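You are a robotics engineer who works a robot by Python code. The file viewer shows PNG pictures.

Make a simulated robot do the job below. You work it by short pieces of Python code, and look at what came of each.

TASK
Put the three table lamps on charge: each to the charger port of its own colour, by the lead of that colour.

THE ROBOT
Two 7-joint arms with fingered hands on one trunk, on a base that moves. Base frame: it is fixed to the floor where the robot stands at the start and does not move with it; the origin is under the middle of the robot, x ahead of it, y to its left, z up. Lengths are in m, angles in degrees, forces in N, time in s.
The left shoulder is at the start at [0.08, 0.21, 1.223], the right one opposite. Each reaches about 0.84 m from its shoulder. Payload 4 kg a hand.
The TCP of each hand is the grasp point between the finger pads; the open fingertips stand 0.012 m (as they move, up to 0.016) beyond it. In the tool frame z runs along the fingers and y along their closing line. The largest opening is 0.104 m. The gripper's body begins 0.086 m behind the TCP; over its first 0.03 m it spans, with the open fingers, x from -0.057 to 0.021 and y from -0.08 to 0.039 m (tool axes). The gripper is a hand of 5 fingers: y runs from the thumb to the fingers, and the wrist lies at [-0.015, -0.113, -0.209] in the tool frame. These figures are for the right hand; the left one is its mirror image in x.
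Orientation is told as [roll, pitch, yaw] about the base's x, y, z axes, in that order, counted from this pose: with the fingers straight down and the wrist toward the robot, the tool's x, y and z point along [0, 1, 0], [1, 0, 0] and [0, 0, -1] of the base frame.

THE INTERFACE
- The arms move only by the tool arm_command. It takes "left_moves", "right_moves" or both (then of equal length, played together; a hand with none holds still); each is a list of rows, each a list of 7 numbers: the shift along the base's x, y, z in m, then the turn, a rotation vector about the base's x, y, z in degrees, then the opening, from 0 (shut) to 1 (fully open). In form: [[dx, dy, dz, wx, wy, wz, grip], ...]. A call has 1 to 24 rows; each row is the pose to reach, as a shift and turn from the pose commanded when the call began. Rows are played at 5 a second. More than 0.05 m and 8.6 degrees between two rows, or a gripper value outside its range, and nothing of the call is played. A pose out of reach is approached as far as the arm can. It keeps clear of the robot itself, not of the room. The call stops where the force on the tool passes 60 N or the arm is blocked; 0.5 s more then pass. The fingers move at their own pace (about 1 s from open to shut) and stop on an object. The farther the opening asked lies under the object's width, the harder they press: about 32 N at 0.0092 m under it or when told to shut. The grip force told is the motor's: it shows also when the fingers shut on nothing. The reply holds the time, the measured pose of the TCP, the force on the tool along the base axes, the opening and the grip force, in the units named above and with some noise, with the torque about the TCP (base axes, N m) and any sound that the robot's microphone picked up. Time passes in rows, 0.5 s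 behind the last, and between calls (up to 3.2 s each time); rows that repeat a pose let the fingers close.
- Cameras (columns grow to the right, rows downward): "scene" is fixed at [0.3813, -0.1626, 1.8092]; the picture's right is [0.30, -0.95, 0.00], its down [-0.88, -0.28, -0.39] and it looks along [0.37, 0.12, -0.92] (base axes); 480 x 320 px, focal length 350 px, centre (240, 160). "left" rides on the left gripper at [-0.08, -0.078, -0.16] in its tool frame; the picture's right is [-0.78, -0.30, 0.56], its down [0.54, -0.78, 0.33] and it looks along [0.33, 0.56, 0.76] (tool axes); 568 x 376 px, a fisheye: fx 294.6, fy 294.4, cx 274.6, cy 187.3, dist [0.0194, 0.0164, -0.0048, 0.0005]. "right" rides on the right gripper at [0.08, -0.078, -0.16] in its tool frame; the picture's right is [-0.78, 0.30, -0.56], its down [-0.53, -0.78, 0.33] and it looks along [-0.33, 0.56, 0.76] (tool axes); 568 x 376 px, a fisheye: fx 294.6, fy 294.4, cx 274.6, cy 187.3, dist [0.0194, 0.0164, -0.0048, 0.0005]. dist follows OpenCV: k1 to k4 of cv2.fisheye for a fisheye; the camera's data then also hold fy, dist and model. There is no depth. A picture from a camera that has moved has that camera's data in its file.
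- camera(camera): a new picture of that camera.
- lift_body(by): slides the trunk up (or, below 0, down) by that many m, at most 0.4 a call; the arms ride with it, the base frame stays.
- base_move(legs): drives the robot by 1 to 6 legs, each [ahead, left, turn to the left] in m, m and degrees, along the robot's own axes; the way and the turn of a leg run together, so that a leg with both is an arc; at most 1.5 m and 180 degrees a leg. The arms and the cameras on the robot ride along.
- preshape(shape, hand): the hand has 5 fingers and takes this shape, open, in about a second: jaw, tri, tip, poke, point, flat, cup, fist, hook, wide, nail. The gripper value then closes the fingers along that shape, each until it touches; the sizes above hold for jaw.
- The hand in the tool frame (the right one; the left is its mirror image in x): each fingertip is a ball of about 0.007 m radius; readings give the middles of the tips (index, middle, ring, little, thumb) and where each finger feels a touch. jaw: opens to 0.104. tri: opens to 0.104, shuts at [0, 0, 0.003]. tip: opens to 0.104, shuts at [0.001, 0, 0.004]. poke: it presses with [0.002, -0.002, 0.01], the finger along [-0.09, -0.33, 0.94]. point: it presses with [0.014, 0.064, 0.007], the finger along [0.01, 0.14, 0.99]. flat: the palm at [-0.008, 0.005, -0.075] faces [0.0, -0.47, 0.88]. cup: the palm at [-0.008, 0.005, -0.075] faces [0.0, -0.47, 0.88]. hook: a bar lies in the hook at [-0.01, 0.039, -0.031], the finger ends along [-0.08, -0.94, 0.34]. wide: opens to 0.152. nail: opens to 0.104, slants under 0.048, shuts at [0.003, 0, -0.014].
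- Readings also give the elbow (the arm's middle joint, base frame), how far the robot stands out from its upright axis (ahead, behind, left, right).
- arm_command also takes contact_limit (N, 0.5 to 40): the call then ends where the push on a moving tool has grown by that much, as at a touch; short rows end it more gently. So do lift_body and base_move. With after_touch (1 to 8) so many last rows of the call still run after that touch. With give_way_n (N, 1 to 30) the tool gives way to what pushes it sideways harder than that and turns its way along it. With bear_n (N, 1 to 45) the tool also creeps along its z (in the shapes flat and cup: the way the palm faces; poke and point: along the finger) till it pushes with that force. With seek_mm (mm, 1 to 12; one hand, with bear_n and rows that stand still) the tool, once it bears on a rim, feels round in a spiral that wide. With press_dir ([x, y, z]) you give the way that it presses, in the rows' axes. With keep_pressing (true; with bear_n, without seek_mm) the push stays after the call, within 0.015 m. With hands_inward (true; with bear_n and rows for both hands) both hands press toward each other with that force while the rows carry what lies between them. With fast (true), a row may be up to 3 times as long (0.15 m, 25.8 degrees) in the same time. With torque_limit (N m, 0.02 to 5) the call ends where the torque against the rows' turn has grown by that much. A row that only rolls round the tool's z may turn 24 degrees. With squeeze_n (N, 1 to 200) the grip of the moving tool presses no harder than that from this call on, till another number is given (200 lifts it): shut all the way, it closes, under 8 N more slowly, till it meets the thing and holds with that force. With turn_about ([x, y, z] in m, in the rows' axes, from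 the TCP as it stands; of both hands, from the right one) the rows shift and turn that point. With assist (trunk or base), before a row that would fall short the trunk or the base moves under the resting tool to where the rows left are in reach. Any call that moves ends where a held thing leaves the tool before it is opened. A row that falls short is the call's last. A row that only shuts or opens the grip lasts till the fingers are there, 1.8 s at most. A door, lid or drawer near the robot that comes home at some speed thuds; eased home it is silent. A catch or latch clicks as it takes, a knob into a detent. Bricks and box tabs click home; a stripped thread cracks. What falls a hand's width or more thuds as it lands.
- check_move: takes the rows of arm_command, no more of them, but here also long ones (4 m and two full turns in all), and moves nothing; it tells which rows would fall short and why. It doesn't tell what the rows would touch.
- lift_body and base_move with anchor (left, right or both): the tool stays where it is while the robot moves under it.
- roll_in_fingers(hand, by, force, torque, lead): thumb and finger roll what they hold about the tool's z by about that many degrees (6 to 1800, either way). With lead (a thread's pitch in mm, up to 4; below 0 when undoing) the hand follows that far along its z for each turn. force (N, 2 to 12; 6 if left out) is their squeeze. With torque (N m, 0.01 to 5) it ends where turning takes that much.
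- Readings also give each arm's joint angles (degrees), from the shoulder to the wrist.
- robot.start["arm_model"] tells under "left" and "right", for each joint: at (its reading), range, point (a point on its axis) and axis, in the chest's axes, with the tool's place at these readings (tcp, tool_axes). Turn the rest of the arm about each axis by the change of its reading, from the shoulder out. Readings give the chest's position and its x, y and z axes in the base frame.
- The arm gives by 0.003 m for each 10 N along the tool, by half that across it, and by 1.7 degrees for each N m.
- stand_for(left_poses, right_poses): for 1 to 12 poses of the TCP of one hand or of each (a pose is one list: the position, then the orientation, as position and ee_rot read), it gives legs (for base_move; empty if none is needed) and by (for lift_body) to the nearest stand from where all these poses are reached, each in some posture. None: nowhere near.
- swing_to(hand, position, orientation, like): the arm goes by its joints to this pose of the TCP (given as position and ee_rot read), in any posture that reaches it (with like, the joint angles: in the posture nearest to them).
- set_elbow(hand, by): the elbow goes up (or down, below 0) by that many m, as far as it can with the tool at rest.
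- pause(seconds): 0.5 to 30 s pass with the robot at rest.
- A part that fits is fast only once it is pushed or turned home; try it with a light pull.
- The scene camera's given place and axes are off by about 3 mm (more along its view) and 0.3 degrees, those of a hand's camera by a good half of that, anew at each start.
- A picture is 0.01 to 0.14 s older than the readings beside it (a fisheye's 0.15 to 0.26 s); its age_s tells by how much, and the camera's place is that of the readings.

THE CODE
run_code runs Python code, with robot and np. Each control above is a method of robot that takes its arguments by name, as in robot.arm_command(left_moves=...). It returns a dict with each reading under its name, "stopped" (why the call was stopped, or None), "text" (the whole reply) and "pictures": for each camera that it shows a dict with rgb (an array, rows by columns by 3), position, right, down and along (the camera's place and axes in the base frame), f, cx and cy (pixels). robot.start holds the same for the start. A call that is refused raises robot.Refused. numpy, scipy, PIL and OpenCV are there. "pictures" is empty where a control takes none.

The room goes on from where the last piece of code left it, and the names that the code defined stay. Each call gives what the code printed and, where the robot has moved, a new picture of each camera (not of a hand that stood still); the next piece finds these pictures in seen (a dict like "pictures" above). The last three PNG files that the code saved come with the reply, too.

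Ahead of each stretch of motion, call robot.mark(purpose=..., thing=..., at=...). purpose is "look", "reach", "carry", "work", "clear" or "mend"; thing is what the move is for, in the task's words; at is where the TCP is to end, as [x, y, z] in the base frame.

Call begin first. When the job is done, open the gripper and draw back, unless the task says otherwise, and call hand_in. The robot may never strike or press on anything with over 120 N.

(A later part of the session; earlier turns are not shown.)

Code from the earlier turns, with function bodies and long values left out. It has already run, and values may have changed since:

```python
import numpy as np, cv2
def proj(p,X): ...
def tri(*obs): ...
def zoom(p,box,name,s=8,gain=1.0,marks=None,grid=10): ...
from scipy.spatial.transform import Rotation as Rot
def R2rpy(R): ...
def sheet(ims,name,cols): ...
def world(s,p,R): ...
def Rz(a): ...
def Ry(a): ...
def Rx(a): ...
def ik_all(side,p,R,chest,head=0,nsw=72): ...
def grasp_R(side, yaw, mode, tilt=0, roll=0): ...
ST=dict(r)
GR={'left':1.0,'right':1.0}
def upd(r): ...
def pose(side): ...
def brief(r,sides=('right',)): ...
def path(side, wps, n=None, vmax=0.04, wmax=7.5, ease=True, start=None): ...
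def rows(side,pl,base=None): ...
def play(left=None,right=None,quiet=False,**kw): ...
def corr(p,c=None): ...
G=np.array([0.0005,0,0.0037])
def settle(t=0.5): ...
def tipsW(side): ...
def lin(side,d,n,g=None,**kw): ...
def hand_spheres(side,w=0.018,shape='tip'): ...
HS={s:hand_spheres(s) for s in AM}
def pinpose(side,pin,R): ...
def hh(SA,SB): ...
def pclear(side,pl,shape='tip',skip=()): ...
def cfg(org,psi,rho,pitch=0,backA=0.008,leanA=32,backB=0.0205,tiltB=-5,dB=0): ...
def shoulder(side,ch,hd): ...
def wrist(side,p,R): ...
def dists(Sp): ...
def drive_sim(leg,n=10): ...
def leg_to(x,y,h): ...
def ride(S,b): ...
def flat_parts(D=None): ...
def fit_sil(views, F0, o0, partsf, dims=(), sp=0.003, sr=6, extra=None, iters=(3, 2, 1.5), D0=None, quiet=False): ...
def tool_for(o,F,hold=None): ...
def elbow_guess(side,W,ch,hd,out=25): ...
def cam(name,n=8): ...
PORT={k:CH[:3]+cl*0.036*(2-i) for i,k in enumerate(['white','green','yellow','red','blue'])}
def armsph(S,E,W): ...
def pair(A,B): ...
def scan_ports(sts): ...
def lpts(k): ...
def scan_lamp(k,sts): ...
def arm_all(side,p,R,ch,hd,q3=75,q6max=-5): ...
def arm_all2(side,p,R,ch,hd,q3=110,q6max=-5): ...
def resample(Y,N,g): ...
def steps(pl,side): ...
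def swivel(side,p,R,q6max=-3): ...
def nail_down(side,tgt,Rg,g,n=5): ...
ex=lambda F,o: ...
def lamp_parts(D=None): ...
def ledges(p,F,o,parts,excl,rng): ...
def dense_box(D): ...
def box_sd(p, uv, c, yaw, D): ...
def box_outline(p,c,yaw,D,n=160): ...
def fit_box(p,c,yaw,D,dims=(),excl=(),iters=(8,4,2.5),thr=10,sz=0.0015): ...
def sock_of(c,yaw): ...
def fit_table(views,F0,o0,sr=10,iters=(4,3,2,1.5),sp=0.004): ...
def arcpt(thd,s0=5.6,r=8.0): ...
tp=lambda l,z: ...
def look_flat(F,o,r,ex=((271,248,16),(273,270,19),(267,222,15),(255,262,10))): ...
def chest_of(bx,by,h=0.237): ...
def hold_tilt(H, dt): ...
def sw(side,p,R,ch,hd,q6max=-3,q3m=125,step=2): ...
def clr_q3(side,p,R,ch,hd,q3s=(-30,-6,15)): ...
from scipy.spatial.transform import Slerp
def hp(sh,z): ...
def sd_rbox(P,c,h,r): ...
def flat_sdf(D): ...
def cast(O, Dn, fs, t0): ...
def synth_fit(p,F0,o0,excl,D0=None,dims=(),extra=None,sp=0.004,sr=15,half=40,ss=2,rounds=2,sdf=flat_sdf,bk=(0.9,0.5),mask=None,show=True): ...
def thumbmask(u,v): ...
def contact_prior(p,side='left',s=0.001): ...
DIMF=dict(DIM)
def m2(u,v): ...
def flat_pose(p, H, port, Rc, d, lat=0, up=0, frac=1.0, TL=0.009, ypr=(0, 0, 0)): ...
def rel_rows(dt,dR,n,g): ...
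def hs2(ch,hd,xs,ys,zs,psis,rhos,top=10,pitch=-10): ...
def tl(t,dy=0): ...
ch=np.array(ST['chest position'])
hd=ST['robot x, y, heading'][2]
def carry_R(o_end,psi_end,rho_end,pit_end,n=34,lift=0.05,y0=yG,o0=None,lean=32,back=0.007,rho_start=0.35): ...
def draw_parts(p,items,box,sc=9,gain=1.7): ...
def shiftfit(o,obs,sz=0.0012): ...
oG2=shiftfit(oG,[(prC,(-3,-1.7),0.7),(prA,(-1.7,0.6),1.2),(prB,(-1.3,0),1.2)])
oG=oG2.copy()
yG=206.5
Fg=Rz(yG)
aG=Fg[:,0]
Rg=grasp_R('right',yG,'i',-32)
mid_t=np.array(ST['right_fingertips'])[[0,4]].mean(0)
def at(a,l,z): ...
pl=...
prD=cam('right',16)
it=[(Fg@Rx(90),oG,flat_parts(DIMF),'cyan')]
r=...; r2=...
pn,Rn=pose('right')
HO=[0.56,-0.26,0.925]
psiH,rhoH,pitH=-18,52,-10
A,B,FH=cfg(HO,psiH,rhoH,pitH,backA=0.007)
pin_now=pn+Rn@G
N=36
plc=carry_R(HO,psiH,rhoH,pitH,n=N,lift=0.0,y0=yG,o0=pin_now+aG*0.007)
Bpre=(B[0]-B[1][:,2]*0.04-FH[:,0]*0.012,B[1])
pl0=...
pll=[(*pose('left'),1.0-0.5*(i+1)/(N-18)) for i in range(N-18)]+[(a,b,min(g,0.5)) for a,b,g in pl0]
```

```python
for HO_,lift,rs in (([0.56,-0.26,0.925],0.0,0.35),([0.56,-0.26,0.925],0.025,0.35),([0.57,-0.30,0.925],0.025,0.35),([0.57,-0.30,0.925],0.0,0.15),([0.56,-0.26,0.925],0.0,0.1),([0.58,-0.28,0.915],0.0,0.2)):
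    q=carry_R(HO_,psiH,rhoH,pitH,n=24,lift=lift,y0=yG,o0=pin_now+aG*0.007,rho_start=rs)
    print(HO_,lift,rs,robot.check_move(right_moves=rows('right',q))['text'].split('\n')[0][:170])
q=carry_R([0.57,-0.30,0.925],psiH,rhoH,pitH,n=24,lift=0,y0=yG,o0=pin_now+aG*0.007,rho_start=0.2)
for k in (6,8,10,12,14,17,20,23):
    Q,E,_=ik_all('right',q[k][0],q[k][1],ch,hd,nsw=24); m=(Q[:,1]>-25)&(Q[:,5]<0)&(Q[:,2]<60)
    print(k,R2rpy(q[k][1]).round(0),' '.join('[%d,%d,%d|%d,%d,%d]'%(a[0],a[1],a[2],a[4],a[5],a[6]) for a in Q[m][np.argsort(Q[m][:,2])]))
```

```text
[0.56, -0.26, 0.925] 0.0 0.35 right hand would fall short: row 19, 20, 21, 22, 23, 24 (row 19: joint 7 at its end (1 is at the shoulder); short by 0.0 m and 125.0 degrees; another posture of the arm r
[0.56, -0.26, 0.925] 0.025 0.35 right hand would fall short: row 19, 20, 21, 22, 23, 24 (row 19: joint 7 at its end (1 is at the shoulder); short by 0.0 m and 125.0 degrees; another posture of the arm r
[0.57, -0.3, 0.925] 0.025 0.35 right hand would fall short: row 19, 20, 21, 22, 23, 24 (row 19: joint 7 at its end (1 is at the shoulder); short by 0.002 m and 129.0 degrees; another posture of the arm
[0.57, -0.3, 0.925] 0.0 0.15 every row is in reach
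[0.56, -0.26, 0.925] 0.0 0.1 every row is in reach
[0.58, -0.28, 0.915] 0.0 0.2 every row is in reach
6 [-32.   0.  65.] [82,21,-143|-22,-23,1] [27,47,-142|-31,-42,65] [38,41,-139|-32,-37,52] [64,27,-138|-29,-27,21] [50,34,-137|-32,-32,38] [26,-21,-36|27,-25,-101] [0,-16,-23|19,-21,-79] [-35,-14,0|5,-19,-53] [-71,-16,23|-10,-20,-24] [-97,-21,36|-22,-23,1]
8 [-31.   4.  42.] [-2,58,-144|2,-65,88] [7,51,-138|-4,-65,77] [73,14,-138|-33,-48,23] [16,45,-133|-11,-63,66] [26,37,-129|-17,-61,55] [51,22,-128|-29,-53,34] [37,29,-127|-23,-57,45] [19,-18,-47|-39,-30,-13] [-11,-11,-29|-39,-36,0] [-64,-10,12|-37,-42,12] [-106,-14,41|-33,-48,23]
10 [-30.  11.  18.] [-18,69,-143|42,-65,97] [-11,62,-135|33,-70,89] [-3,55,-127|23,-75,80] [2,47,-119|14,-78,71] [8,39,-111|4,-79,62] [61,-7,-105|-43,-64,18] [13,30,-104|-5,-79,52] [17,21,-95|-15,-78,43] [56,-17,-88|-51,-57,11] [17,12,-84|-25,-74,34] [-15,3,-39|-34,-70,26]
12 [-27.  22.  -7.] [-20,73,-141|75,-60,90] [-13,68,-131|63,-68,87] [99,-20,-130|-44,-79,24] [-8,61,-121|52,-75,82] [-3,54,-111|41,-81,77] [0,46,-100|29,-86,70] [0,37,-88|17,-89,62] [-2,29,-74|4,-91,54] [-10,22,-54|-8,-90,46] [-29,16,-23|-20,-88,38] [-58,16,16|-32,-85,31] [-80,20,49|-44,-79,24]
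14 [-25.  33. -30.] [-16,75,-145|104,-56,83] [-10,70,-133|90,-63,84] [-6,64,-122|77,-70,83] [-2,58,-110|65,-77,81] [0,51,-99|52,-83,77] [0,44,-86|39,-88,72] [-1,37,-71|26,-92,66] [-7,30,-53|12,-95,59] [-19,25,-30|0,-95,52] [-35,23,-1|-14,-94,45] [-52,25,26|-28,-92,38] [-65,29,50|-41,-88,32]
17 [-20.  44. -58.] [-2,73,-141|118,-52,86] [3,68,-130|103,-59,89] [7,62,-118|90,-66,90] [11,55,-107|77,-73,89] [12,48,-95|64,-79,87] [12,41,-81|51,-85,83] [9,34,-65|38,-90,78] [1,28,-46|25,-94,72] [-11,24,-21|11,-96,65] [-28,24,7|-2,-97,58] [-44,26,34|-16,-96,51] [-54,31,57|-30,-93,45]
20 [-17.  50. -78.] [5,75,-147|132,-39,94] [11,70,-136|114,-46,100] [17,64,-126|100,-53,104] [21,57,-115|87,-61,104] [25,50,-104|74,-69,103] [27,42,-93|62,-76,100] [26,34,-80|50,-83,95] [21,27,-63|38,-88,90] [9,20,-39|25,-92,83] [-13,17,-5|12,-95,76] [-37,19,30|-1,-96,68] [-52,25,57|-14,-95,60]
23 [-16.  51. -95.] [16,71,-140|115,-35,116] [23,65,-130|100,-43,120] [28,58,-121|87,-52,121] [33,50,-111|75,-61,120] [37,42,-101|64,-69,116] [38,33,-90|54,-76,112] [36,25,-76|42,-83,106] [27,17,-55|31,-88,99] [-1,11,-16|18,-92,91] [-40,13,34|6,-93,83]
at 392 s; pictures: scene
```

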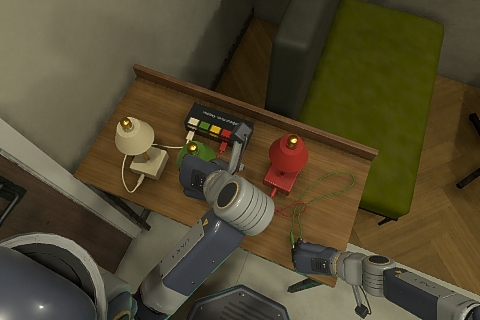

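```python
HO=[0.565,-0.275,0.925]; A,B,FH=cfg(HO,psiH,rhoH,pitH,backA=0.007); N=42
plc=carry_R(HO,psiH,rhoH,pitH,n=N,lift=0.0,y0=yG,o0=pin_now+aG*0.007,rho_start=0.12); steps(plc,'right'); pclear('right',plc)
Bpre=(B[0]-B[1][:,2]*0.04-FH[:,0]*0.012,B[1]); n1=20
pll=path('left',[([0.585,-0.10,1.10],Slerp([0,1],Rot.from_matrix([pose('left')[1],B[1]]))(0.4).as_matrix(),0.4),(*Bpre,0.28)],n=N-n1)
print([int(1000*hh(world(HS['right'],a[0],a[1]),world(hand_spheres('left',0.104*b[2]),b[0],b[1]))[0]) for a,b in zip(plc[n1:],pll)]); pclear('left',pll)
t=robot.check_move(right_moves=rows('right',plc[:n1]))['text'].split('\n')[0]; print(t)
if t.startswith('every'):
    robot.mark(purpose='carry',thing='green lead, flat plug',at=A[0].round(3).tolist())
    r=play(right=plc[:n1]); 
    print(robot.check_move(right_moves=rows('right',plc[n1:]),left_moves=rows('left',pll))['text'][:500])
```

```text
right 42 max step 0.005 7.8
right 42 26:table 28:table 31:table 33:table 35:table 38:table 40:table 43:table 46:table 49:table 52:table 56:table 59:table 63:table 67:table 70:table 74:table 78:table 82:table 87:table 91:table 90:table 89:red 87:red 87:red 80:red 62:red 47:red 38:red 35:red 38:red 45:red 54:red 64:red 75:red 84:table 84:table 84:table 84:table 83:table 83:table 83:table
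[73, 57, 44, 39, 35, 40, 53, 69, 85, 99, 106, 106, 98, 85, 74, 63, 53, 45, 39, 32, 25, 19]
left 22 44:green 48:green 54:green 61:green 68:green 77:green 84:green 94:green 103:green 110:green 118:green 125:green 132:green 138:red 136:red 134:red 132:red 131:red 130:red 128:red 120:table 110:table
every row is in reach
stopped: None t 398.8
  right [0.564, -0.2729, 0.9245] [-28.5, 18.0, 12.5] F [-0.2, 0.3, -0.2] T [0.01, -0.01, 0.0] w 0.0041 gf 13.3 
   q [78.7, -15.9, -115.3, 73.9, -45.0, -70.0, 13.4] E [0.239, -0.3506, 1.1684]
  # right_touch: [[0.0014, 0.0049, 0.0041], -, -, -, [-0.0014, -0.005, 0.0035]]
  # right joints allow a turn about the tool's z of: [70.0, -70.0]
left hand would fall short: row 16, 17, 18, 19, 20, 21, 22 (row 16: the arm would meet the other arm; short by 0.012 m and 2.0 degrees; the last pose is in reach with the trunk moved by -0.25 m; with assist the robot looks for a place from which the rows are in reach)
right hand would fall short: row 7, 8, 9, 10, 11, 12, 13, 14, 15, 16, 17, 18, 19, 20, 21, 22 (row 7: joint 1 at its end (1 is at the shoulder); short by 0.0 m and 3.0 degrees; another posture of the arm reaches the last pose; with
at 399 s; pictures: scene, right
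```

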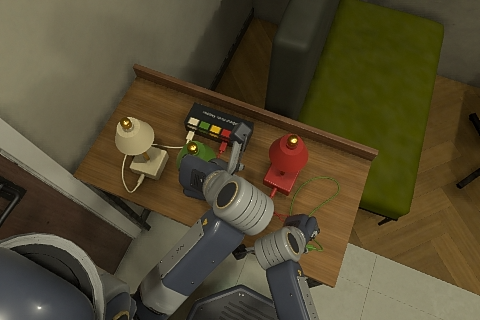

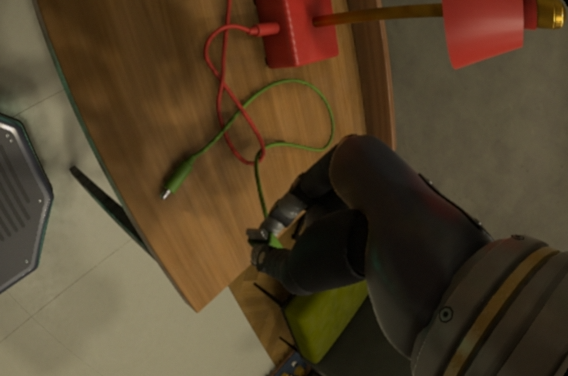

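```python
def second(HO_,psi=psiH,rho=rhoH,n=22):
    A,B,FH=cfg(HO_,psi,rho,pitH,backA=0.007); pn,Rn=pose('right'); Fn=Rn@grasp_R('right',0,'i',-32).T; e0=Rot.from_matrix(Fn).as_euler('ZYX',degrees=True); e1=np.array([psi,pitH,rho]); pin0=pn+Rn@G; pin1=A[0]+A[1]@G; out=[]
    for u in np.linspace(0,1,n+1)[1:]:
        s=u-0.3*np.sin(2*np.pi*u)/(2*np.pi); e=e0+(e1-e0)*s; R=Rz(e[0])@Ry(e[1])@Rx(e[2])@grasp_R('right',0,'i',-32); out.append((pinpose('right',pin0+(pin1-pin0)*min(1,s*1.5),R),R,0))
    Bpre=(B[0]-B[1][:,2]*0.04-FH[:,0]*0.012,B[1])
    pll=path('left',[([0.58,-0.09,1.11],Slerp([0,1],Rot.from_matrix([pose('left')[1],B[1]]))(0.4).as_matrix(),0.4),(*Bpre,0.28)],n=n)
    return out,pll,A,B,FH
for HO_,psi in (([0.52,-0.27,0.93],-18),([0.52,-0.27,0.96],-18),([0.50,-0.29,0.94],-10),([0.535,-0.29,0.96],-10)):
    q,pll,A,B,FH=second(HO_,psi)
    print(HO_,psi,min(int(1000*hh(world(HS['right'],a[0],a[1]),world(hand_spheres('left',0.104*b[2]),b[0],b[1]))[0]) for a,b in zip(q[:-3],pll)),[l[:200] for l in robot.check_move(right_moves=rows('right',q),left_moves=rows('left',pll))['text'].split('\n')[:2]])
    for s,P in (('right',A),('left',B)):
        Q,E,_=ik_all(s,*P,ch,hd,nsw=24); m=(Q[:,1]>-35)&(Q[:,1]<35)&(Q[:,5]<0)
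        print('   ',s,' '.join('[%d,%d,%d|%d,%d,%d]'%(a[0],a[1],a[2],a[4],a[5],a[6]) for a in Q[m][np.argsort(Q[m][:,0])]))
```

```text
[0.52, -0.27, 0.93] -18 22 ['every row is in reach', 'left fingertips at the last pose, as now bent (base frame): [[0.513, -0.2, 0.924], [0.492, -0.208, 0.998], [0.477, -0.199, 1.005], [0.468, -0.192, 1.009], [0.475, -0.28, 0.994]]']
    right [-91,20,93|-8,-93,76] [-88,10,79|3,-94,86] [-88,30,101|-20,-91,67] [-24,2,4|15,-92,95] [47,29,-101|48,-77,120] [47,10,-78|27,-88,104] [50,20,-92|38,-83,112] [88,-20,-86|-8,-93,76] [91,-10,-100|3,-94,86] [91,-30,-78|-20,-91,67]
    left [-21,-5,-19|-3,-80,119] [31,-12,-62|-12,-78,108] [39,28,-114|21,-75,151] [46,-22,-66|-20,-75,98] [50,19,-113|13,-78,140] [56,-32,-64|-28,-71,88] [70,9,-123|4,-80,129]
[0.52, -0.27, 0.96] -18 10 ['every row is in reach', 'left fingertips at the last pose, as now bent (base frame): [[0.513, -0.2, 0.954], [0.492, -0.208, 1.028], [0.477, -0.199, 1.035], [0.468, -0.192, 1.039], [0.475, -0.28, 1.024]]']
    right [-91,21,92|-8,-99,77] [-89,31,100|-21,-96,67] [-88,10,78|3,-99,87] [-15,3,-5|16,-97,97] [47,31,-101|49,-80,123] [48,11,-79|28,-93,107] [50,21,-92|39,-88,115] [88,-21,-87|-8,-99,77] [90,-31,-79|-21,-96,67] [91,-10,-101|3,-99,87]
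    left [-33,-4,-9|-3,-86,120] [31,-12,-63|-12,-84,108] [38,31,-113|23,-79,152] [46,-22,-68|-21,-81,98] [47,21,-111|15,-83,142] [55,-32,-66|-29,-76,87] [65,10,-118|6,-85,131]
[0.5, -0.29, 0.94] -10 8 ['every row is in reach', 'left fingertips at the last pose, as now bent (base frame): [[0.483, -0.221, 0.934], [0.463, -0.232, 1.008], [0.448, -0.225, 1.015], [0.437, -0.22, 1.019], [0.457, -0.306, 1.004]]']
    right [-96,9,88|3,-98,77] [-94,19,97|-9,-97,67] [-89,29,104|-21,-95,57] [33,1,-52|15,-96,87] [52,31,-105|49,-80,112] [57,21,-99|38,-87,105] [60,11,-91|27,-92,96] [83,-9,-91|3,-98,77] [85,-19,-82|-9,-97,67] [90,-29,-75|-21,-95,57]
    left [-107,-5,50|0,-83,142] [11,-6,-57|-9,-82,131] [32,25,-110|18,-80,163] [35,-16,-69|-18,-80,120] [42,15,-110|9,-82,152] [45,-26,-68|-26,-76,110] [72,5,-129|0,-83,142]
[0.535, -0.29, 0.96] -10 10 ['every row is in reach', 'left fingertips at the last pose, as now bent (base frame): [[0.518, -0.221, 0.954], [0.498, -0.232, 1.028], [0.483, -0.225, 1.035], [0.472, -0.22, 1.039], [0.492, -0.306, 1.024]]']
    right [-77,30,91|-22,-98,58] [-75,20,78|-9,-101,68] [-60,11,52|3,-102,78] [-2,7,-16|16,-100,88] [35,14,-65|29,-96,97] [43,24,-84|41,-90,105] [43,34,-95|52,-83,111] [102,-30,-88|-22,-98,58] [104,-20,-101|-9,-101,68]
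    left [28,30,-104|24,-81,160] [33,19,-98|14,-85,150] [36,9,-90|4,-86,139] [52,-12,-86|-14,-85,118] [56,-23,-79|-24,-81,108] [61,-1,-105|-5,-86,129] [62,-33,-73|-32,-76,98]
at 402 s; pictures: scene
```

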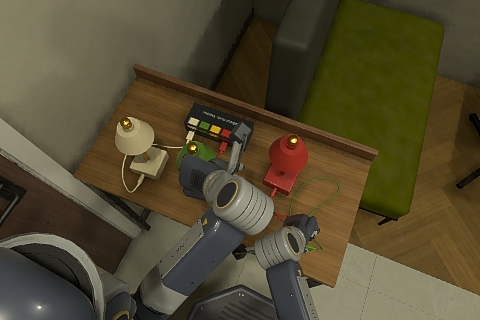

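```python
HO=[0.525,-0.272,0.93]; q,pll,A,B,FH=second(HO,-18); steps(q,'right'); steps(pll,'left'); pclear('right',q); pclear('left',pll)
print([int(1000*hh(world(HS['right'],a[0],a[1]),world(hand_spheres('left',0.104*b[2]),b[0],b[1]))[0]) for a,b in zip(q,pll)])
t=robot.check_move(right_moves=rows('right',q),left_moves=rows('left',pll))['text'].split('\n')[0]; print(t)
if t.startswith('every'):
    robot.mark(purpose='carry',thing='green lead, flat plug',at=A[0].round(3).tolist())
    r=play(right=q,left=pll); r2=settle(); plH=cam('left',16); prH=cam('right',16); prH['tips']=r2['right_fingertips']
    oH=np.array(HO)-FH[:,2]*0.003; it=[(FH@Rx(90),oH,flat_parts(DIMF),'cyan')]; ims=[]
    for p in (plH,prH):
        u,v=proj(corr(p),oH-FH[:,0]*0.008)[0]; ims.append(draw_parts(p,it,(int(u)-42,int(v)-42,int(u)+42,int(v)+42),8))
    sheet(ims,'a.png',2)
```

```text
right 22 max step 0.004 7.1
left 22 max step 0.019 3.4
right 22 89:table 89:table 89:table 89:table 89:table 90:table 90:table 90:table 90:table 89:red 77:red 69:red 67:red 70:red 76:red 85:red 91:table 90:table 90:table 89:table 89:table 88:table
left 22 44:green 48:green 54:green 62:green 69:green 78:green 87:green 97:green 107:green 115:green 123:green 132:green 140:green 148:green 156:green 161:red 162:red 159:table 147:table 136:table 125:table 115:table
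[82, 77, 64, 51, 40, 30, 25, 23, 25, 36, 45, 55, 65, 72, 65, 55, 46, 39, 34, 29, 24, 19]
every row is in reach
stopped: None t 410.1
  left [0.499, -0.2359, 0.9605] [-7.4, 37.4, 64.5] F [0.5, 0.3, 0.2] T [-0.02, 0.05, 0.01] w 0.0278 gf 0.0 
   q [-5.1, -9.9, -30.5, 99.7, -6.8, -85.5, 112.2] E [0.2571, 0.0168, 1.1677]
  right [0.518, -0.2748, 0.9298] [-16.5, 50.7, -95.7] F [0.4, -0.2, 0.4] T [-0.02, -0.01, -0.01] w 0.0056 gf 12.7 
   q [97.2, -38.1, -72.5, 80.7, -30.7, -88.2, 59.3] E [0.2886, -0.2371, 1.2271]
  # right_touch: [[0.0002, 0.0047, 0.0023], -, -, -, [0.0003, -0.0044, 0.0036]]
  # left joints allow a turn about the tool's z of: [180.0, -80.0]
  # right joints allow a turn about the tool's z of: [10.0, -190.0]
at 411 s; pictures: scene, right, left, a.png
```

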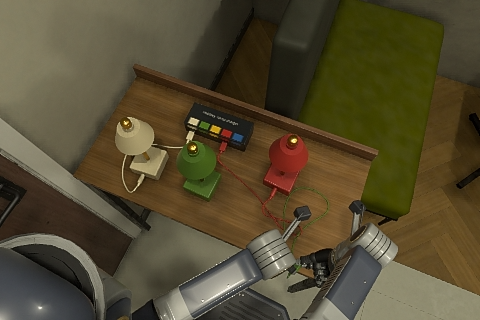

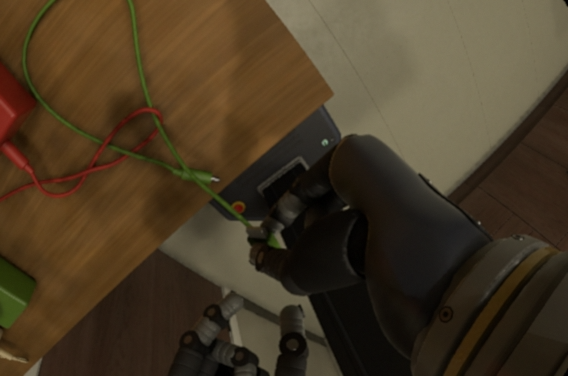

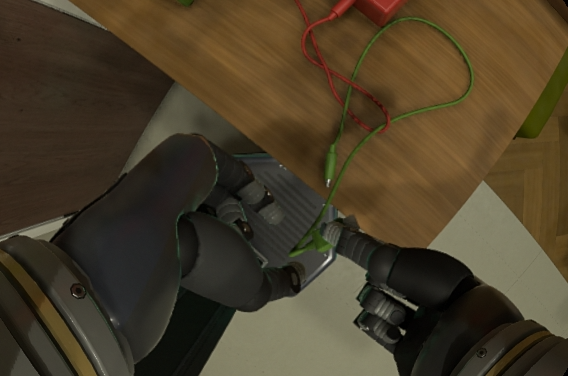

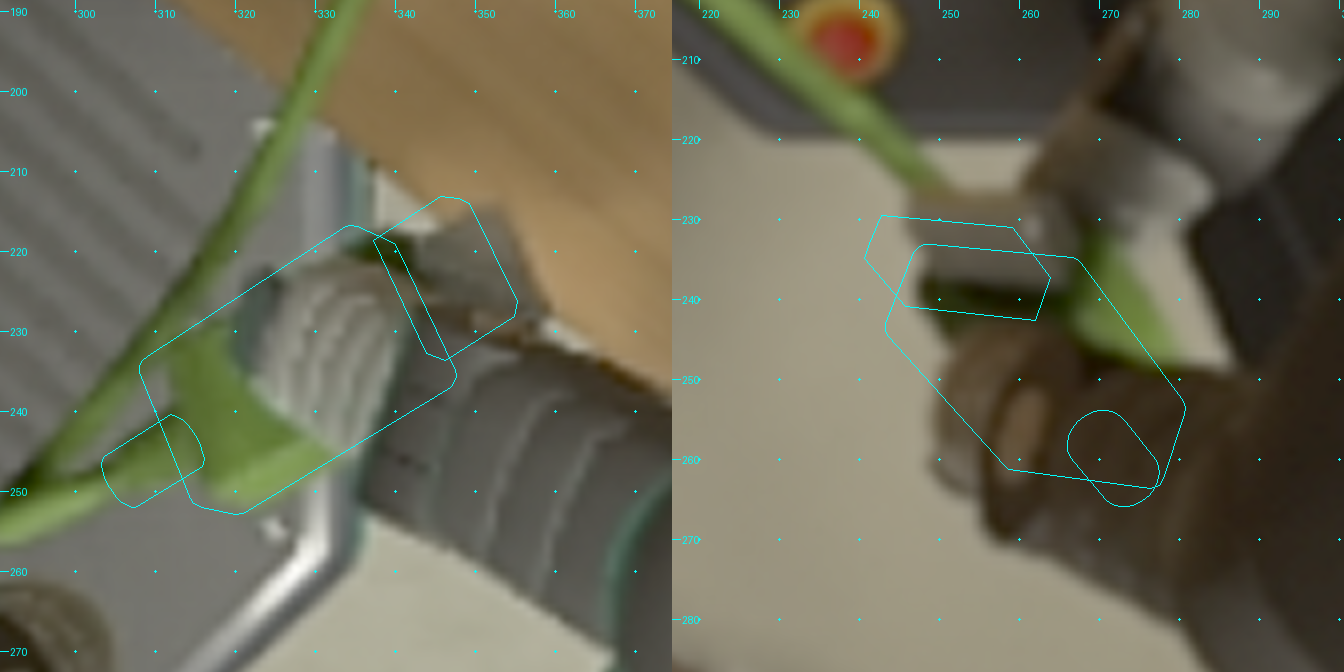

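```python
F0=FH@Rx(90); o0=oH+FH[:,2]*0.003
exL=((331,232,14),(345,240,14),(358,243,14),(309,232,4),(335,212,5)); exR=((257,255,14),(272,260,14),(285,258,12),(270,224,10),(247,222,6))
pt,Rt=prH['tool']; Tt=np.array(prH['tips'])[[0,4]]@Rt.T+pt
def exH(F,o):
    q=(Tt-o)@F; return np.r_[q[:,2].mean()/0.0008,(q[0,0]-q[1,0])/0.003,(q[0,1]-q[1,1])/0.003]
Fh,oh,_,im=fit_sil([(plH,('body','tip'),exL),(prH,('body','tip'),exR)],F0,o0,flat_parts,D0=DIMF,sp=0.004,sr=8,extra=exH,iters=(4,3,2,1.5))
print(oh,Rot.from_matrix(Fh@Rx(-90)).as_euler('ZYX',degrees=True).round(1),((Tt-oh)@Fh*1000).round(1))
sheet(im,'a.png',2); zoom(plH,(240,130,400,300),None,6,1.6,grid=20).save('b.png'); zoom(prH,(150,140,330,340),None,5,1.6,grid=20).save('c.png')
```

```text
d [ 2.  -1.3 -2.  -4.9 -2.7 -3.5] sd [0.2 0.2 0.4 2.3 1.3 1. ] {}
[ 0.527  -0.2733  0.928 ] [-17.1  -5.6  46.9] [[ -8.3   0.6   7.9]
 [ -8.9   3.  -10.1]]
at 411 s; pictures: a.png, b.png, c.png
```

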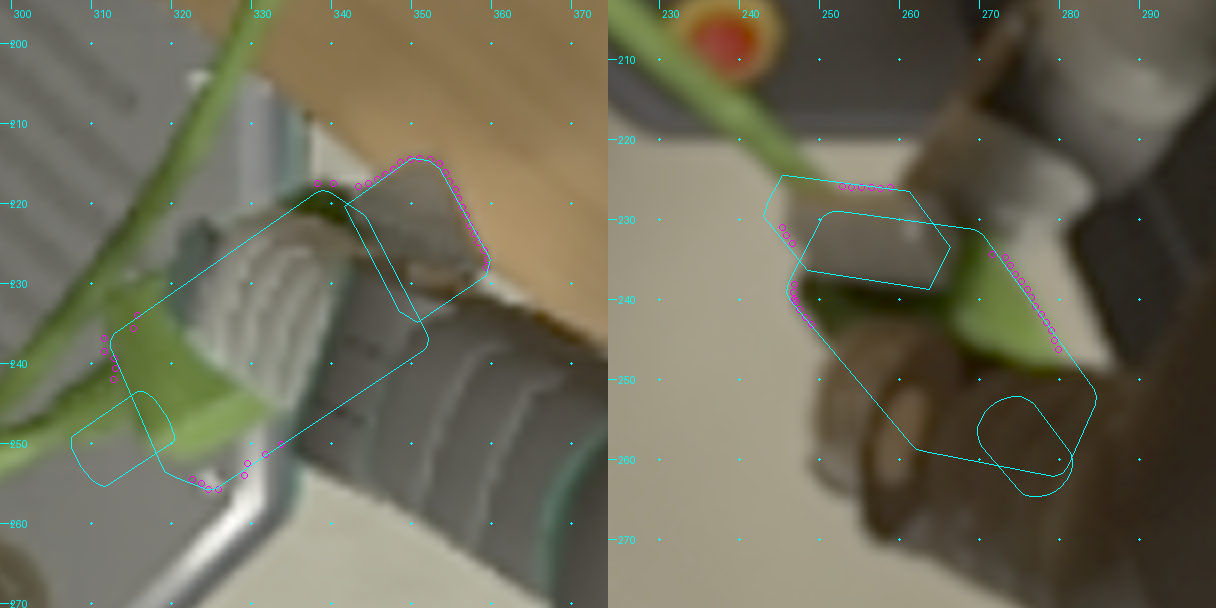

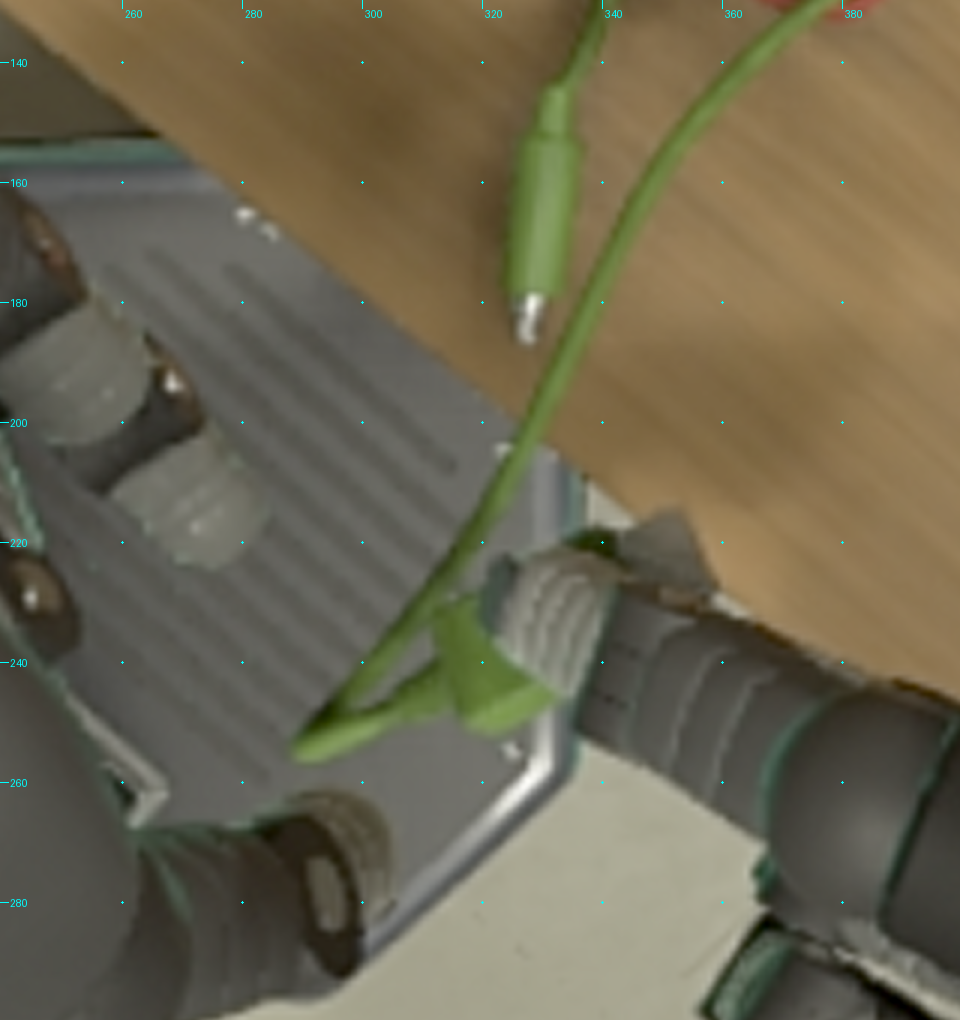

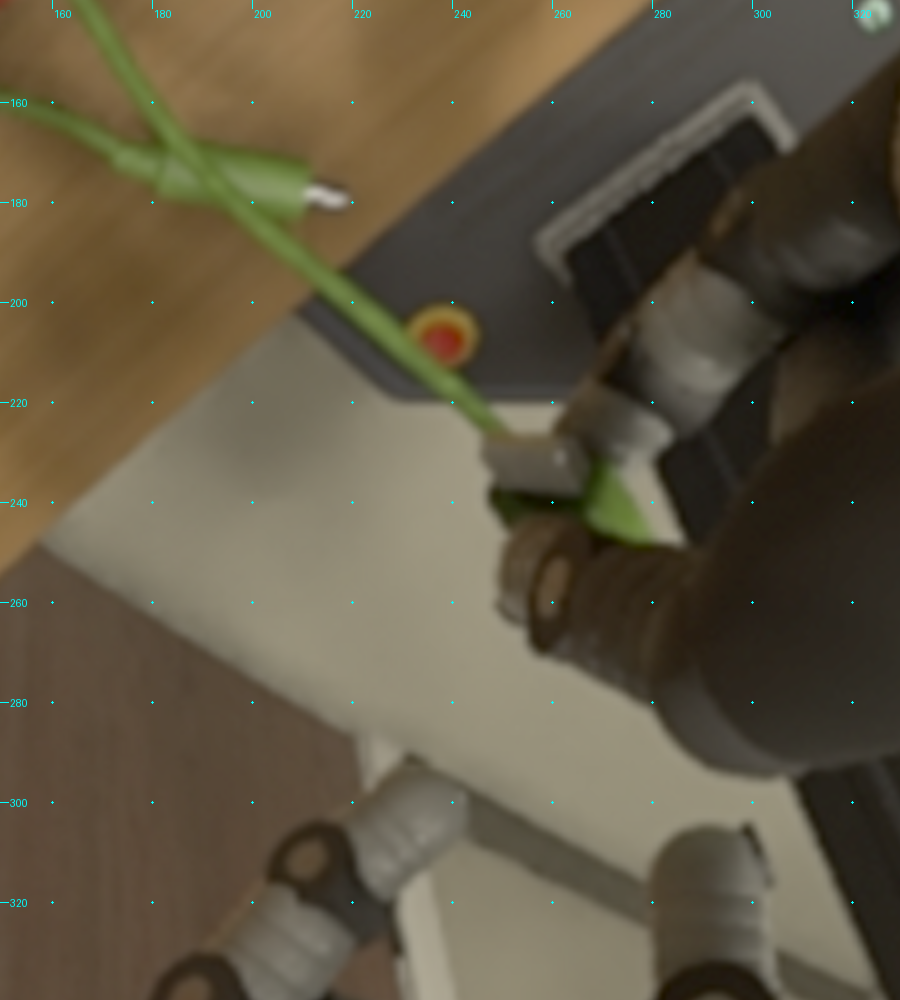

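```python
def greenpic(p):
    q=dict(p); a=p['rgb'].astype(float); g=np.clip((a[...,1]-np.maximum(a[...,0],a[...,2])*0.98)*6,0,255); q['rgb']=np.repeat(g[...,None],3,2); return q
exL2=((331,232,13.5),(345,240,14),(358,243,14),(308,234,4),(312,226,4))
Fh,oh,_,im=fit_sil([(greenpic(plH),('body',),exL2),(plH,('tip',),exL),(greenpic(prH),('body',),exR),(prH,('tip',),exR)],F0,o0+[0.002,-0.001,-0.001],flat_parts,D0=DIMF,sp=0.004,sr=8,extra=exH,iters=(4,3,2,1.5))
print(oh,Rot.from_matrix(Fh@Rx(-90)).as_euler('ZYX',degrees=True).round(1),((Tt-oh)@Fh*1000).round(1))
it=[(Fh,oh,flat_parts(DIMF),'cyan')]
sheet([draw_parts(plH,it,(295,195,370,270),8),draw_parts(prH,it,(225,200,300,275),8)],'a.png',2)
# lead: epipolar matching between the two views
Lp=np.array([(290,254),(296,247),(304,238),(312,229),(320,216),(328,202),(335,187),(342,171),(350,157)]); Rq=np.array([(168,143),(180,160),(192,177),(205,189),(222,203),(237,214),(248,226),(262,240)],float)
Rq=np.stack([np.interp(np.linspace(0,7,100),np.arange(8),Rq[:,i]) for i in (0,1)],1)
for a in Lp:
    c=[tri((corr(plH),*a),(corr(prH),*b)) for b in Rq]; j=np.argmin([sum(x[1]) if max(x[1])>0 else 0 for x in c]); print(a,c[j][0].round(3),c[j][1],'in plug',((c[j][0]-oh)@Fh*1000).round(0))
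print(((tipsW('left')[[0,4]]-oh)@Fh*1000).round(1))
```

```text
d [ 0.3  0.1 -1.1  8.1  1.   3.8] sd [0.2 0.2 0.4 3.5 1.2 0.7] {}
[ 0.5273 -0.2729  0.9279] [-20.7 -13.   60.7] [[ -8.6   3.8   7. ]
 [ -8.1   2.1 -11.1]]
[290 254] [ 0.472 -0.252  0.877] [8.8, 8.8] in plug [-69. -18.  31.]
[296 247] [ 0.48  -0.254  0.883] [5.4, 5.4] in plug [-60. -17.  28.]
[304 238] [ 0.491 -0.256  0.891] [1.4, 1.4] in plug [-47. -16.  22.]
[312 229] [ 0.501 -0.258  0.893] [0.1, 0.1] in plug [-37. -18.  21.]
[320 216] [ 0.513 -0.257  0.885] [0.2, 0.2] in plug [-28. -27.  28.]
[328 202] [ 0.526 -0.257  0.878] [0.0, 0.0] in plug [-18. -36.  34.]
[335 187] [ 0.541 -0.255  0.871] [0.1, 0.1] in plug [ -7. -47.  39.]
[342 171] [ 0.556 -0.253  0.862] [0.1, 0.1] in plug [  4. -59.  46.]
[350 157] [ 0.571 -0.252  0.848] [0.2, 0.2] in plug [ 15. -72.  57.]
[[-32.6 -22.7 -40.1]
 [-30.   21.6 -47.6]]
at 411 s; pictures: a.png
```

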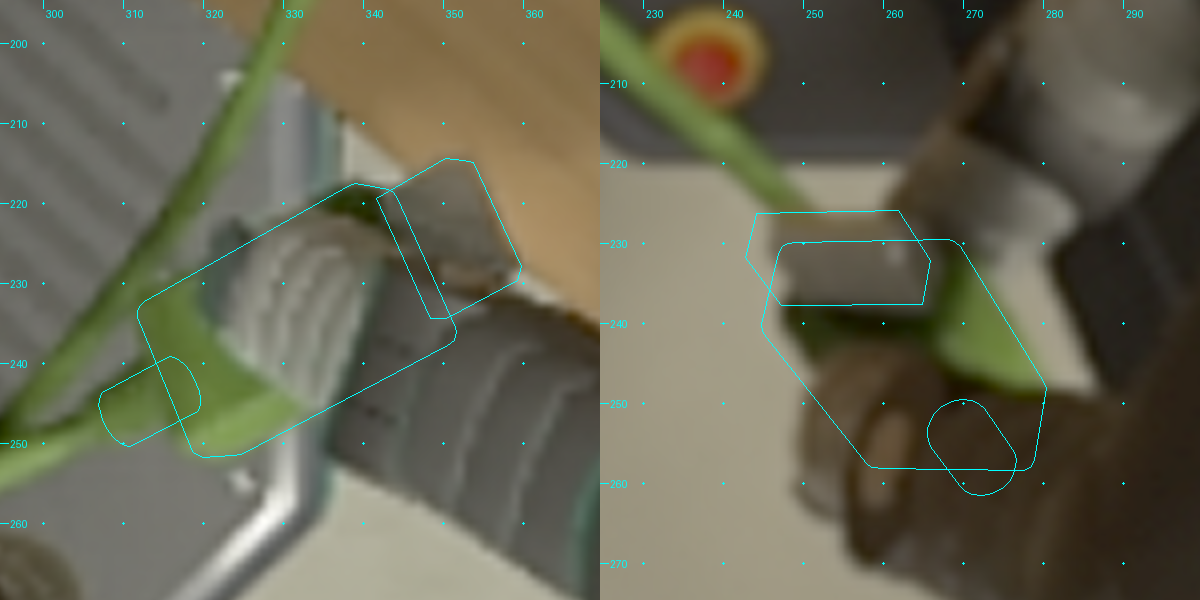

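```python
pinB=oh-Fh[:,0]*0.0205; Fh2=Rz(-19.5)@Ry(-11.5)@Rx(54)@Rx(-90)   # a, left, up of the flat plug
oh2=pinB+Fh2[:,0]*0.0205; RB=Fh2@grasp_R('left',0,'i',-5,0)
midL=np.array(ST['left_fingertips'])[[0,4]].mean(0); print(midL,G)
# account for the camera's view of the tool (reading noise)
dp=plH['tool'][0]-plH['read'][0]; print(dp)
pB=pinpose('left',pinB,RB)
pl=path('left',[(pB-RB[:,2]*0.016-Fh2[:,0]*0.004,RB,0.28),(pB,RB,0.28)],n=6)
SRr=world(hand_spheres('right',0.008),*pose('right'))
print([(round(hh(SRr,world(hand_spheres('left',0.029),a[0],a[1]))[0]*1000,1)) for a in pl],hh(SRr,world(hand_spheres('left',0.0145),pB,RB)))
robot.mark(purpose='reach',thing='green lead, flat plug (hand-over)',at=pB.round(3).tolist())
r=play(left=pl,contact_limit=3); r2=settle(); plH2=cam('left',16); print(((tipsW('left')[[0,4]]-oh2)@Fh2*1000).round(1),r2.get('left_touch'))
it=[(Fh2,oh2,flat_parts(DIMF),'cyan')]
sheet([draw_parts(plH2,it,(235,185,320,275),8),zoom(plH2,(235,185,320,275),None,8,1.6)],'a.png',2)
```

```text
[-0.0004 -0.0005  0.0039] [0.0005 0.     0.0037]
[ 0.0002 -0.0009 -0.0017]
[np.float64(20.3), np.float64(14.3), np.float64(8.7), np.float64(5.8), np.float64(6.0), np.float64(6.2)] (np.float64(0.0020160427585025707), np.int64(13), np.int64(14))
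stopped: None t 412.8
  left [0.5113, -0.2645, 0.9241] [-9.4, 34.8, 61.8] F [0.7, -0.6, -0.2] T [0.01, -0.04, -0.02] w 0.0278 gf 0.1 
   q [-7.8, -3.9, -35.0, 88.8, -7.6, -79.6, 119.0] E [0.2858, 0.0139, 1.1601]
  # right_touch: [[0.0003, 0.0048, 0.0029], -, -, -, [0.0007, -0.0053, 0.0022]]
  # left joints allow a turn about the tool's z of: [110.0, -80.0]
[[-17.8  23.6  -2.6]
 [-18.8 -21.3  -1.6]] None
at 413 s; pictures: scene, left, a.png
```

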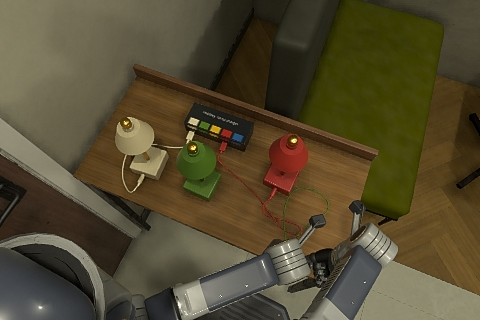

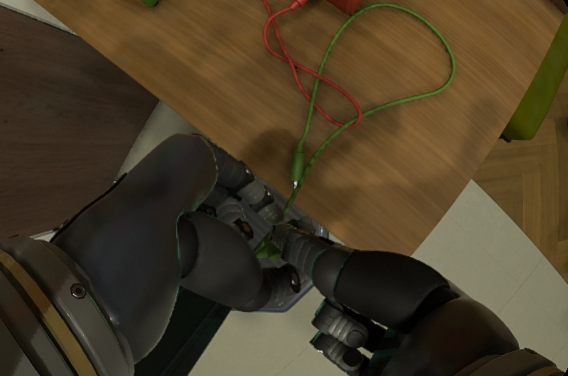

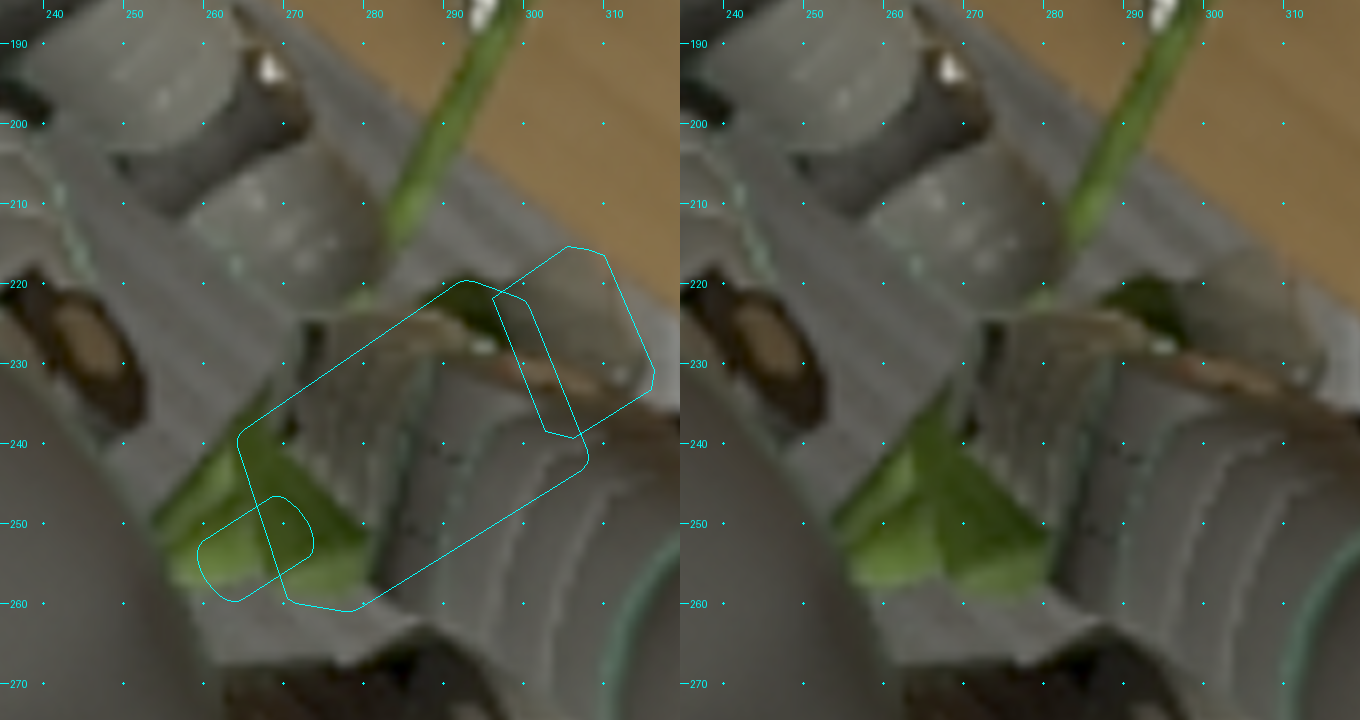

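```python
d=Fh2@[-0.0028,-0.0007,0.002]
r=upd(robot.arm_command(left_moves=[[*map(float,d),0,0,0,0.23],[*map(float,d),0,0,0,0.23]])); GR['left']=0.23
print(((tipsW('left')[[0,4]]-oh2)@Fh2*1000).round(1))
r=upd(robot.arm_command(left_moves=[[0,0,0,0,0,0,0]]*2,squeeze_n=12)); GR['left']=0; brief(r,('left','right')); r2=settle(); print(r2['left_fingertips'],r2.get('left_touch'),r2.get('right_touch'),r2['left_mean force'],r2['right_mean force'])
print(((tipsW('left')[[0,4]]-oh2)@Fh2*1000).round(1))
plH3=cam('left',16); sheet([draw_parts(plH3,it,(235,185,320,275),8),zoom(plH3,(235,185,320,275),None,8,1.6)],'a.png',2)
```

```text
[[-20.3  16.3   0.9]
 [-21.  -17.3   1.6]]
stopped: None t 415.8
  left [0.5085, -0.2636, 0.9259] [-9.4, 34.8, 61.8] F [0.5, 0.6, 0.4] T [0.01, -0.01, 0.02] w 0.0106 gf 12.2 
   q [-7.7, -4.8, -34.7, 89.7, -8.0, -79.8, 118.7] E [0.2842, 0.0139, 1.1624]
  right [0.518, -0.2748, 0.9299] [-16.5, 50.7, -95.7] F [0.1, -0.2, 0.4] T [0.02, 0.01, -0.01] w 0.0056 gf 13.1 
   q [97.2, -38.1, -72.4, 80.8, -30.7, -88.2, 59.3] E [0.2886, -0.2371, 1.2271]
  # left_mean force: [-0.06, -0.04, -0.16]
  # left_touch: [[-0.0009, 0.0077, 0.0036], -, -, -, [0.0002, -0.0088, 0.0031]]
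  # right_mean force: [0.1, 0.1, -0.23]
  # right_touch: [[0.001, 0.0057, 0.0041], -, -, -, [0.0006, -0.006, 0.0026]]
  # left joints allow a turn about the tool's z of: [110.0, -80.0]
[[-0.001, 0.0119, 0.0042], [0.008, -0.0032, -0.0582], [0.025, -0.0062, -0.0651], [0.0369, -0.0054, -0.0697], [-0.0001, -0.0138, 0.0024]] [[-0.0013, 0.0081, 0.0046], None, None, None, [0.0002, -0.0093, 0.0033]] [[0.0011, 0.0049, 0.0045], None, None, None, [0.0001, -0.0047, 0.0027]] [-0.29, 0.18, 0.12] [0.57, 0.18, 0.43]
[[-20.1  12.   -0.8]
 [-21.1 -13.7   1. ]]
at 416 s; pictures: scene, left, a.png
```

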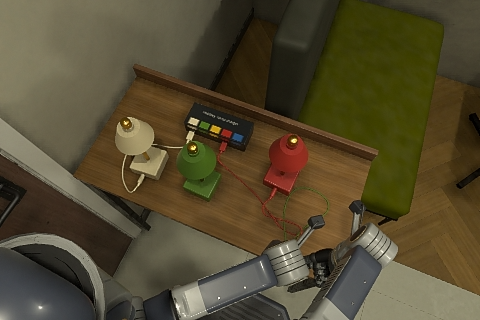

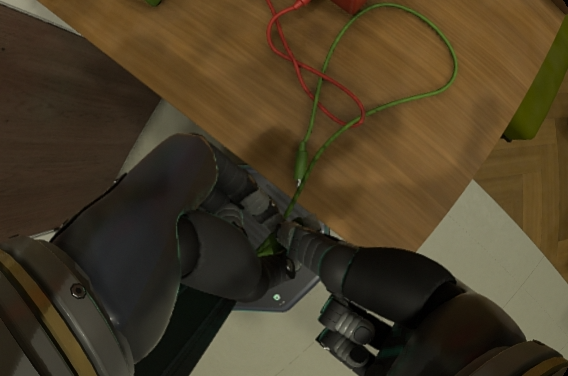

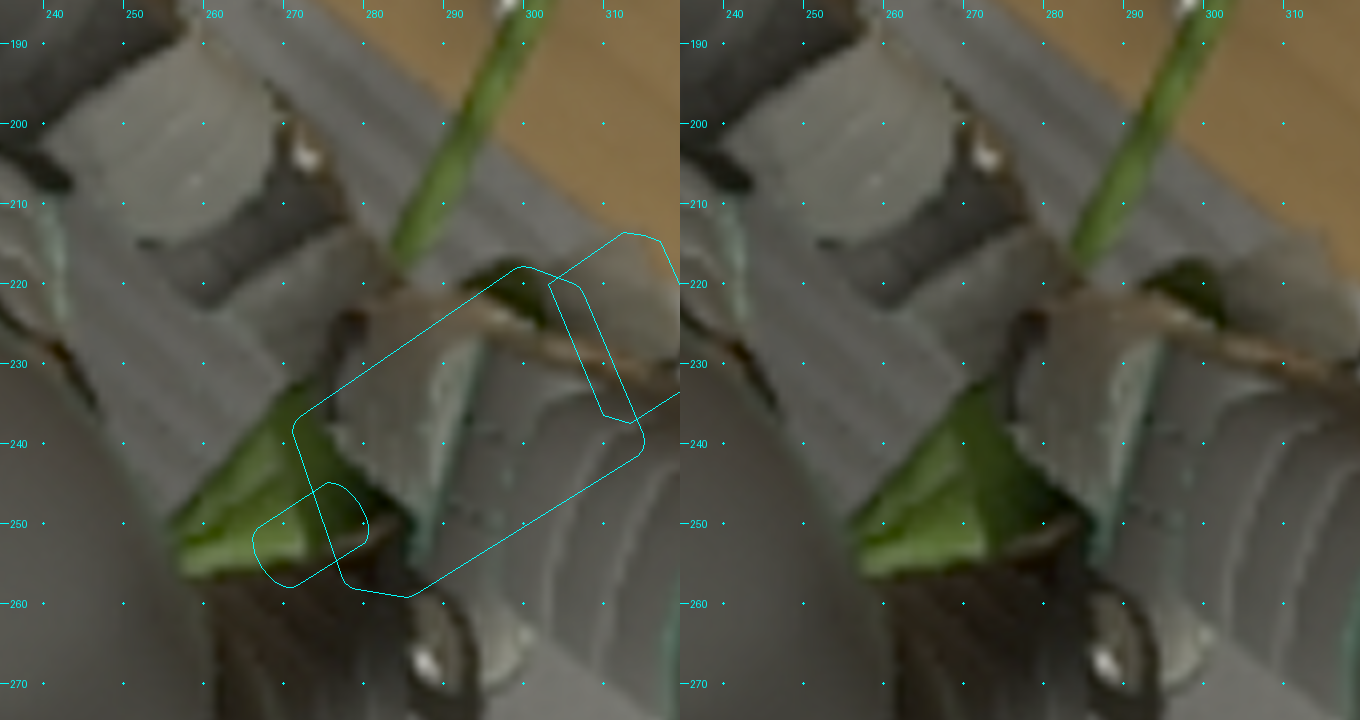

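```python
pR,RR_=pose('right'); pLn,RLn=pose('left'); SLh=world(hand_spheres('left',0.012),pLn,RLn)
for dirv,nm in ((Fh2[:,0],'fwd'),(-RR_[:,2],'-z'),(Fh2[:,0]*0.7-RR_[:,2]*0.5,'mix')):
    print(nm,[round(hh(world(hand_spheres('right',0.018),pR+dirv*d,RR_),SLh)[0]*1000,1) for d in (0,0.005,0.01,0.02,0.04)])
HG=(RLn.T@Fh2,RLn.T@(oh2-Fh2[:,0]*0.001-pLn)); print(HG)
Fp=Rz(-3.8); PpreG=tool_for(PORT['green']-Fp[:,0]*0.03,Fp,HG); print(PpreG[0],R2rpy(PpreG[1]))
HSL=hand_spheres('left',0.012); ch=np.array(ST['chest position']); hd=ST['robot x, y, heading'][2]
def sim_legs(targets,n=6):
    b=np.array(ST['robot x, y, heading'],float); o=[b.copy()]; legs=[]; keep=ST['robot x, y, heading']
    for t in targets:
        ST['robot x, y, heading']=list(b); lg=leg_to(*t); legs.append(lg); q=drive_sim(lg,10); o+=q[1:]; b=q[-1]
    ST['robot x, y, heading']=keep; return legs,o
def ride_clear(p,R,bs):
    W=wrist('left',p,R); E,d=elbow_guess('left',W[None],ch,hd,10)
    if d[0]>0.575: return -1,None
    S=np.r_[world(HSL,p,R),armsph(shoulder('left',ch,hd),E[0],W)]
    Sp=np.stack([ride(S,b) for b in bs]); D=dists(Sp); k=min(D,key=lambda k:D[k].min()); return D[k].min(),(k,int(D[k].min(1).argmin()),int(D[k].min(0).argmin()))
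res=[]
for nm,tg in (('straight',[(0.355,0.07,-25)]),('two',[(0.30,-0.11,-22),(0.355,0.07,-25)])):
    legs,bs=sim_legs(tg)
    for x in (0.62,0.65,0.68,0.71):
      for y in (-0.13,-0.1,-0.07,-0.04):
        for z in (0.95,0.99):
          for yw in (-20,0,15):
            for tl_ in (0,20):
                R=Rz(yw)@Ry(-tl_)@HG[0].T; c,k=ride_clear(np.array([x,y,z]),R,bs); res.append((c,nm,x,y,z,yw,tl_,k,ride(np.array([[x,y,z,0.]]),bs[-1])[0,:2].round(3)))
res.sort(key=lambda r:-r[0])
for nm in ('straight','two'):
    for r_ in [a for a in res if a[1]==nm][:8]: print(int(r_[0]*1000),r_[1:])
```

```text
fwd [np.float64(2.5), np.float64(6.5), np.float64(10.2), np.float64(18.6), np.float64(37.1)]
-z [np.float64(2.5), np.float64(2.1), np.float64(2.1), np.float64(5.7), np.float64(18.3)]
mix [np.float64(2.5), np.float64(5.0), np.float64(7.7), np.float64(15.3), np.float64(33.3)]
(array([[-0.9962,  0.0075,  0.0868],
       [ 0.0079,  1.    ,  0.0046],
       [-0.0868,  0.0053, -0.9962]]), array([-0.0201,  0.    ,  0.0017]))
[0.7658 0.0984 0.8483] [ 4.9798 -0.265  85.7455]
22 ('straight', 0.71, -0.07, 0.99, 0, 0, ('red', 0, 20), array([0.872, 0.059]))
22 ('straight', 0.71, -0.07, 0.99, -20, 0, ('green', 2, 41), array([0.872, 0.059]))
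20 ('straight', 0.68, -0.1, 0.99, 0, 0, ('green', 5, 41), array([0.835, 0.039]))
20 ('straight', 0.71, -0.1, 0.99, -20, 20, ('red', 0, 13), array([0.864, 0.03 ]))
19 ('straight', 0.68, -0.13, 0.99, -20, 0, ('red', 3, 20), array([0.826, 0.01 ]))
19 ('straight', 0.68, -0.1, 0.99, -20, 0, ('green', 4, 41), array([0.835, 0.039]))
18 ('straight', 0.68, -0.13, 0.99, 0, 20, ('red', 2, 14), array([0.826, 0.01 ]))
18 ('straight', 0.71, -0.07, 0.99, 15, 0, ('red', 0, 20), array([0.872, 0.059]))
18 ('two', 0.65, -0.07, 0.99, -20, 20, ('red', 10, 14), array([0.815, 0.076]))
15 ('two', 0.62, -0.07, 0.99, -20, 0, ('green', 15, 44), array([0.786, 0.084]))
12 ('two', 0.62, -0.07, 0.99, 0, 0, ('green', 14, 41), array([0.786, 0.084]))
11 ('two', 0.71, -0.04, 0.99, 15, 0, ('green', 0, 6), array([0.881, 0.087]))
11 ('two', 0.62, -0.1, 0.99, -20, 0, ('red', 10, 14), array([0.777, 0.056]))
10 ('two', 0.71, -0.04, 0.99, 0, 0, ('green', 0, 34), array([0.881, 0.087]))
9 ('two', 0.62, -0.07, 0.99, 15, 0, ('green', 15, 41), array([0.786, 0.084]))
8 ('two', 0.71, -0.04, 0.99, -20, 0, ('green', 0, 41), array([0.881, 0.087]))
at 416 s; pictures: none, as the robot has not moved
```

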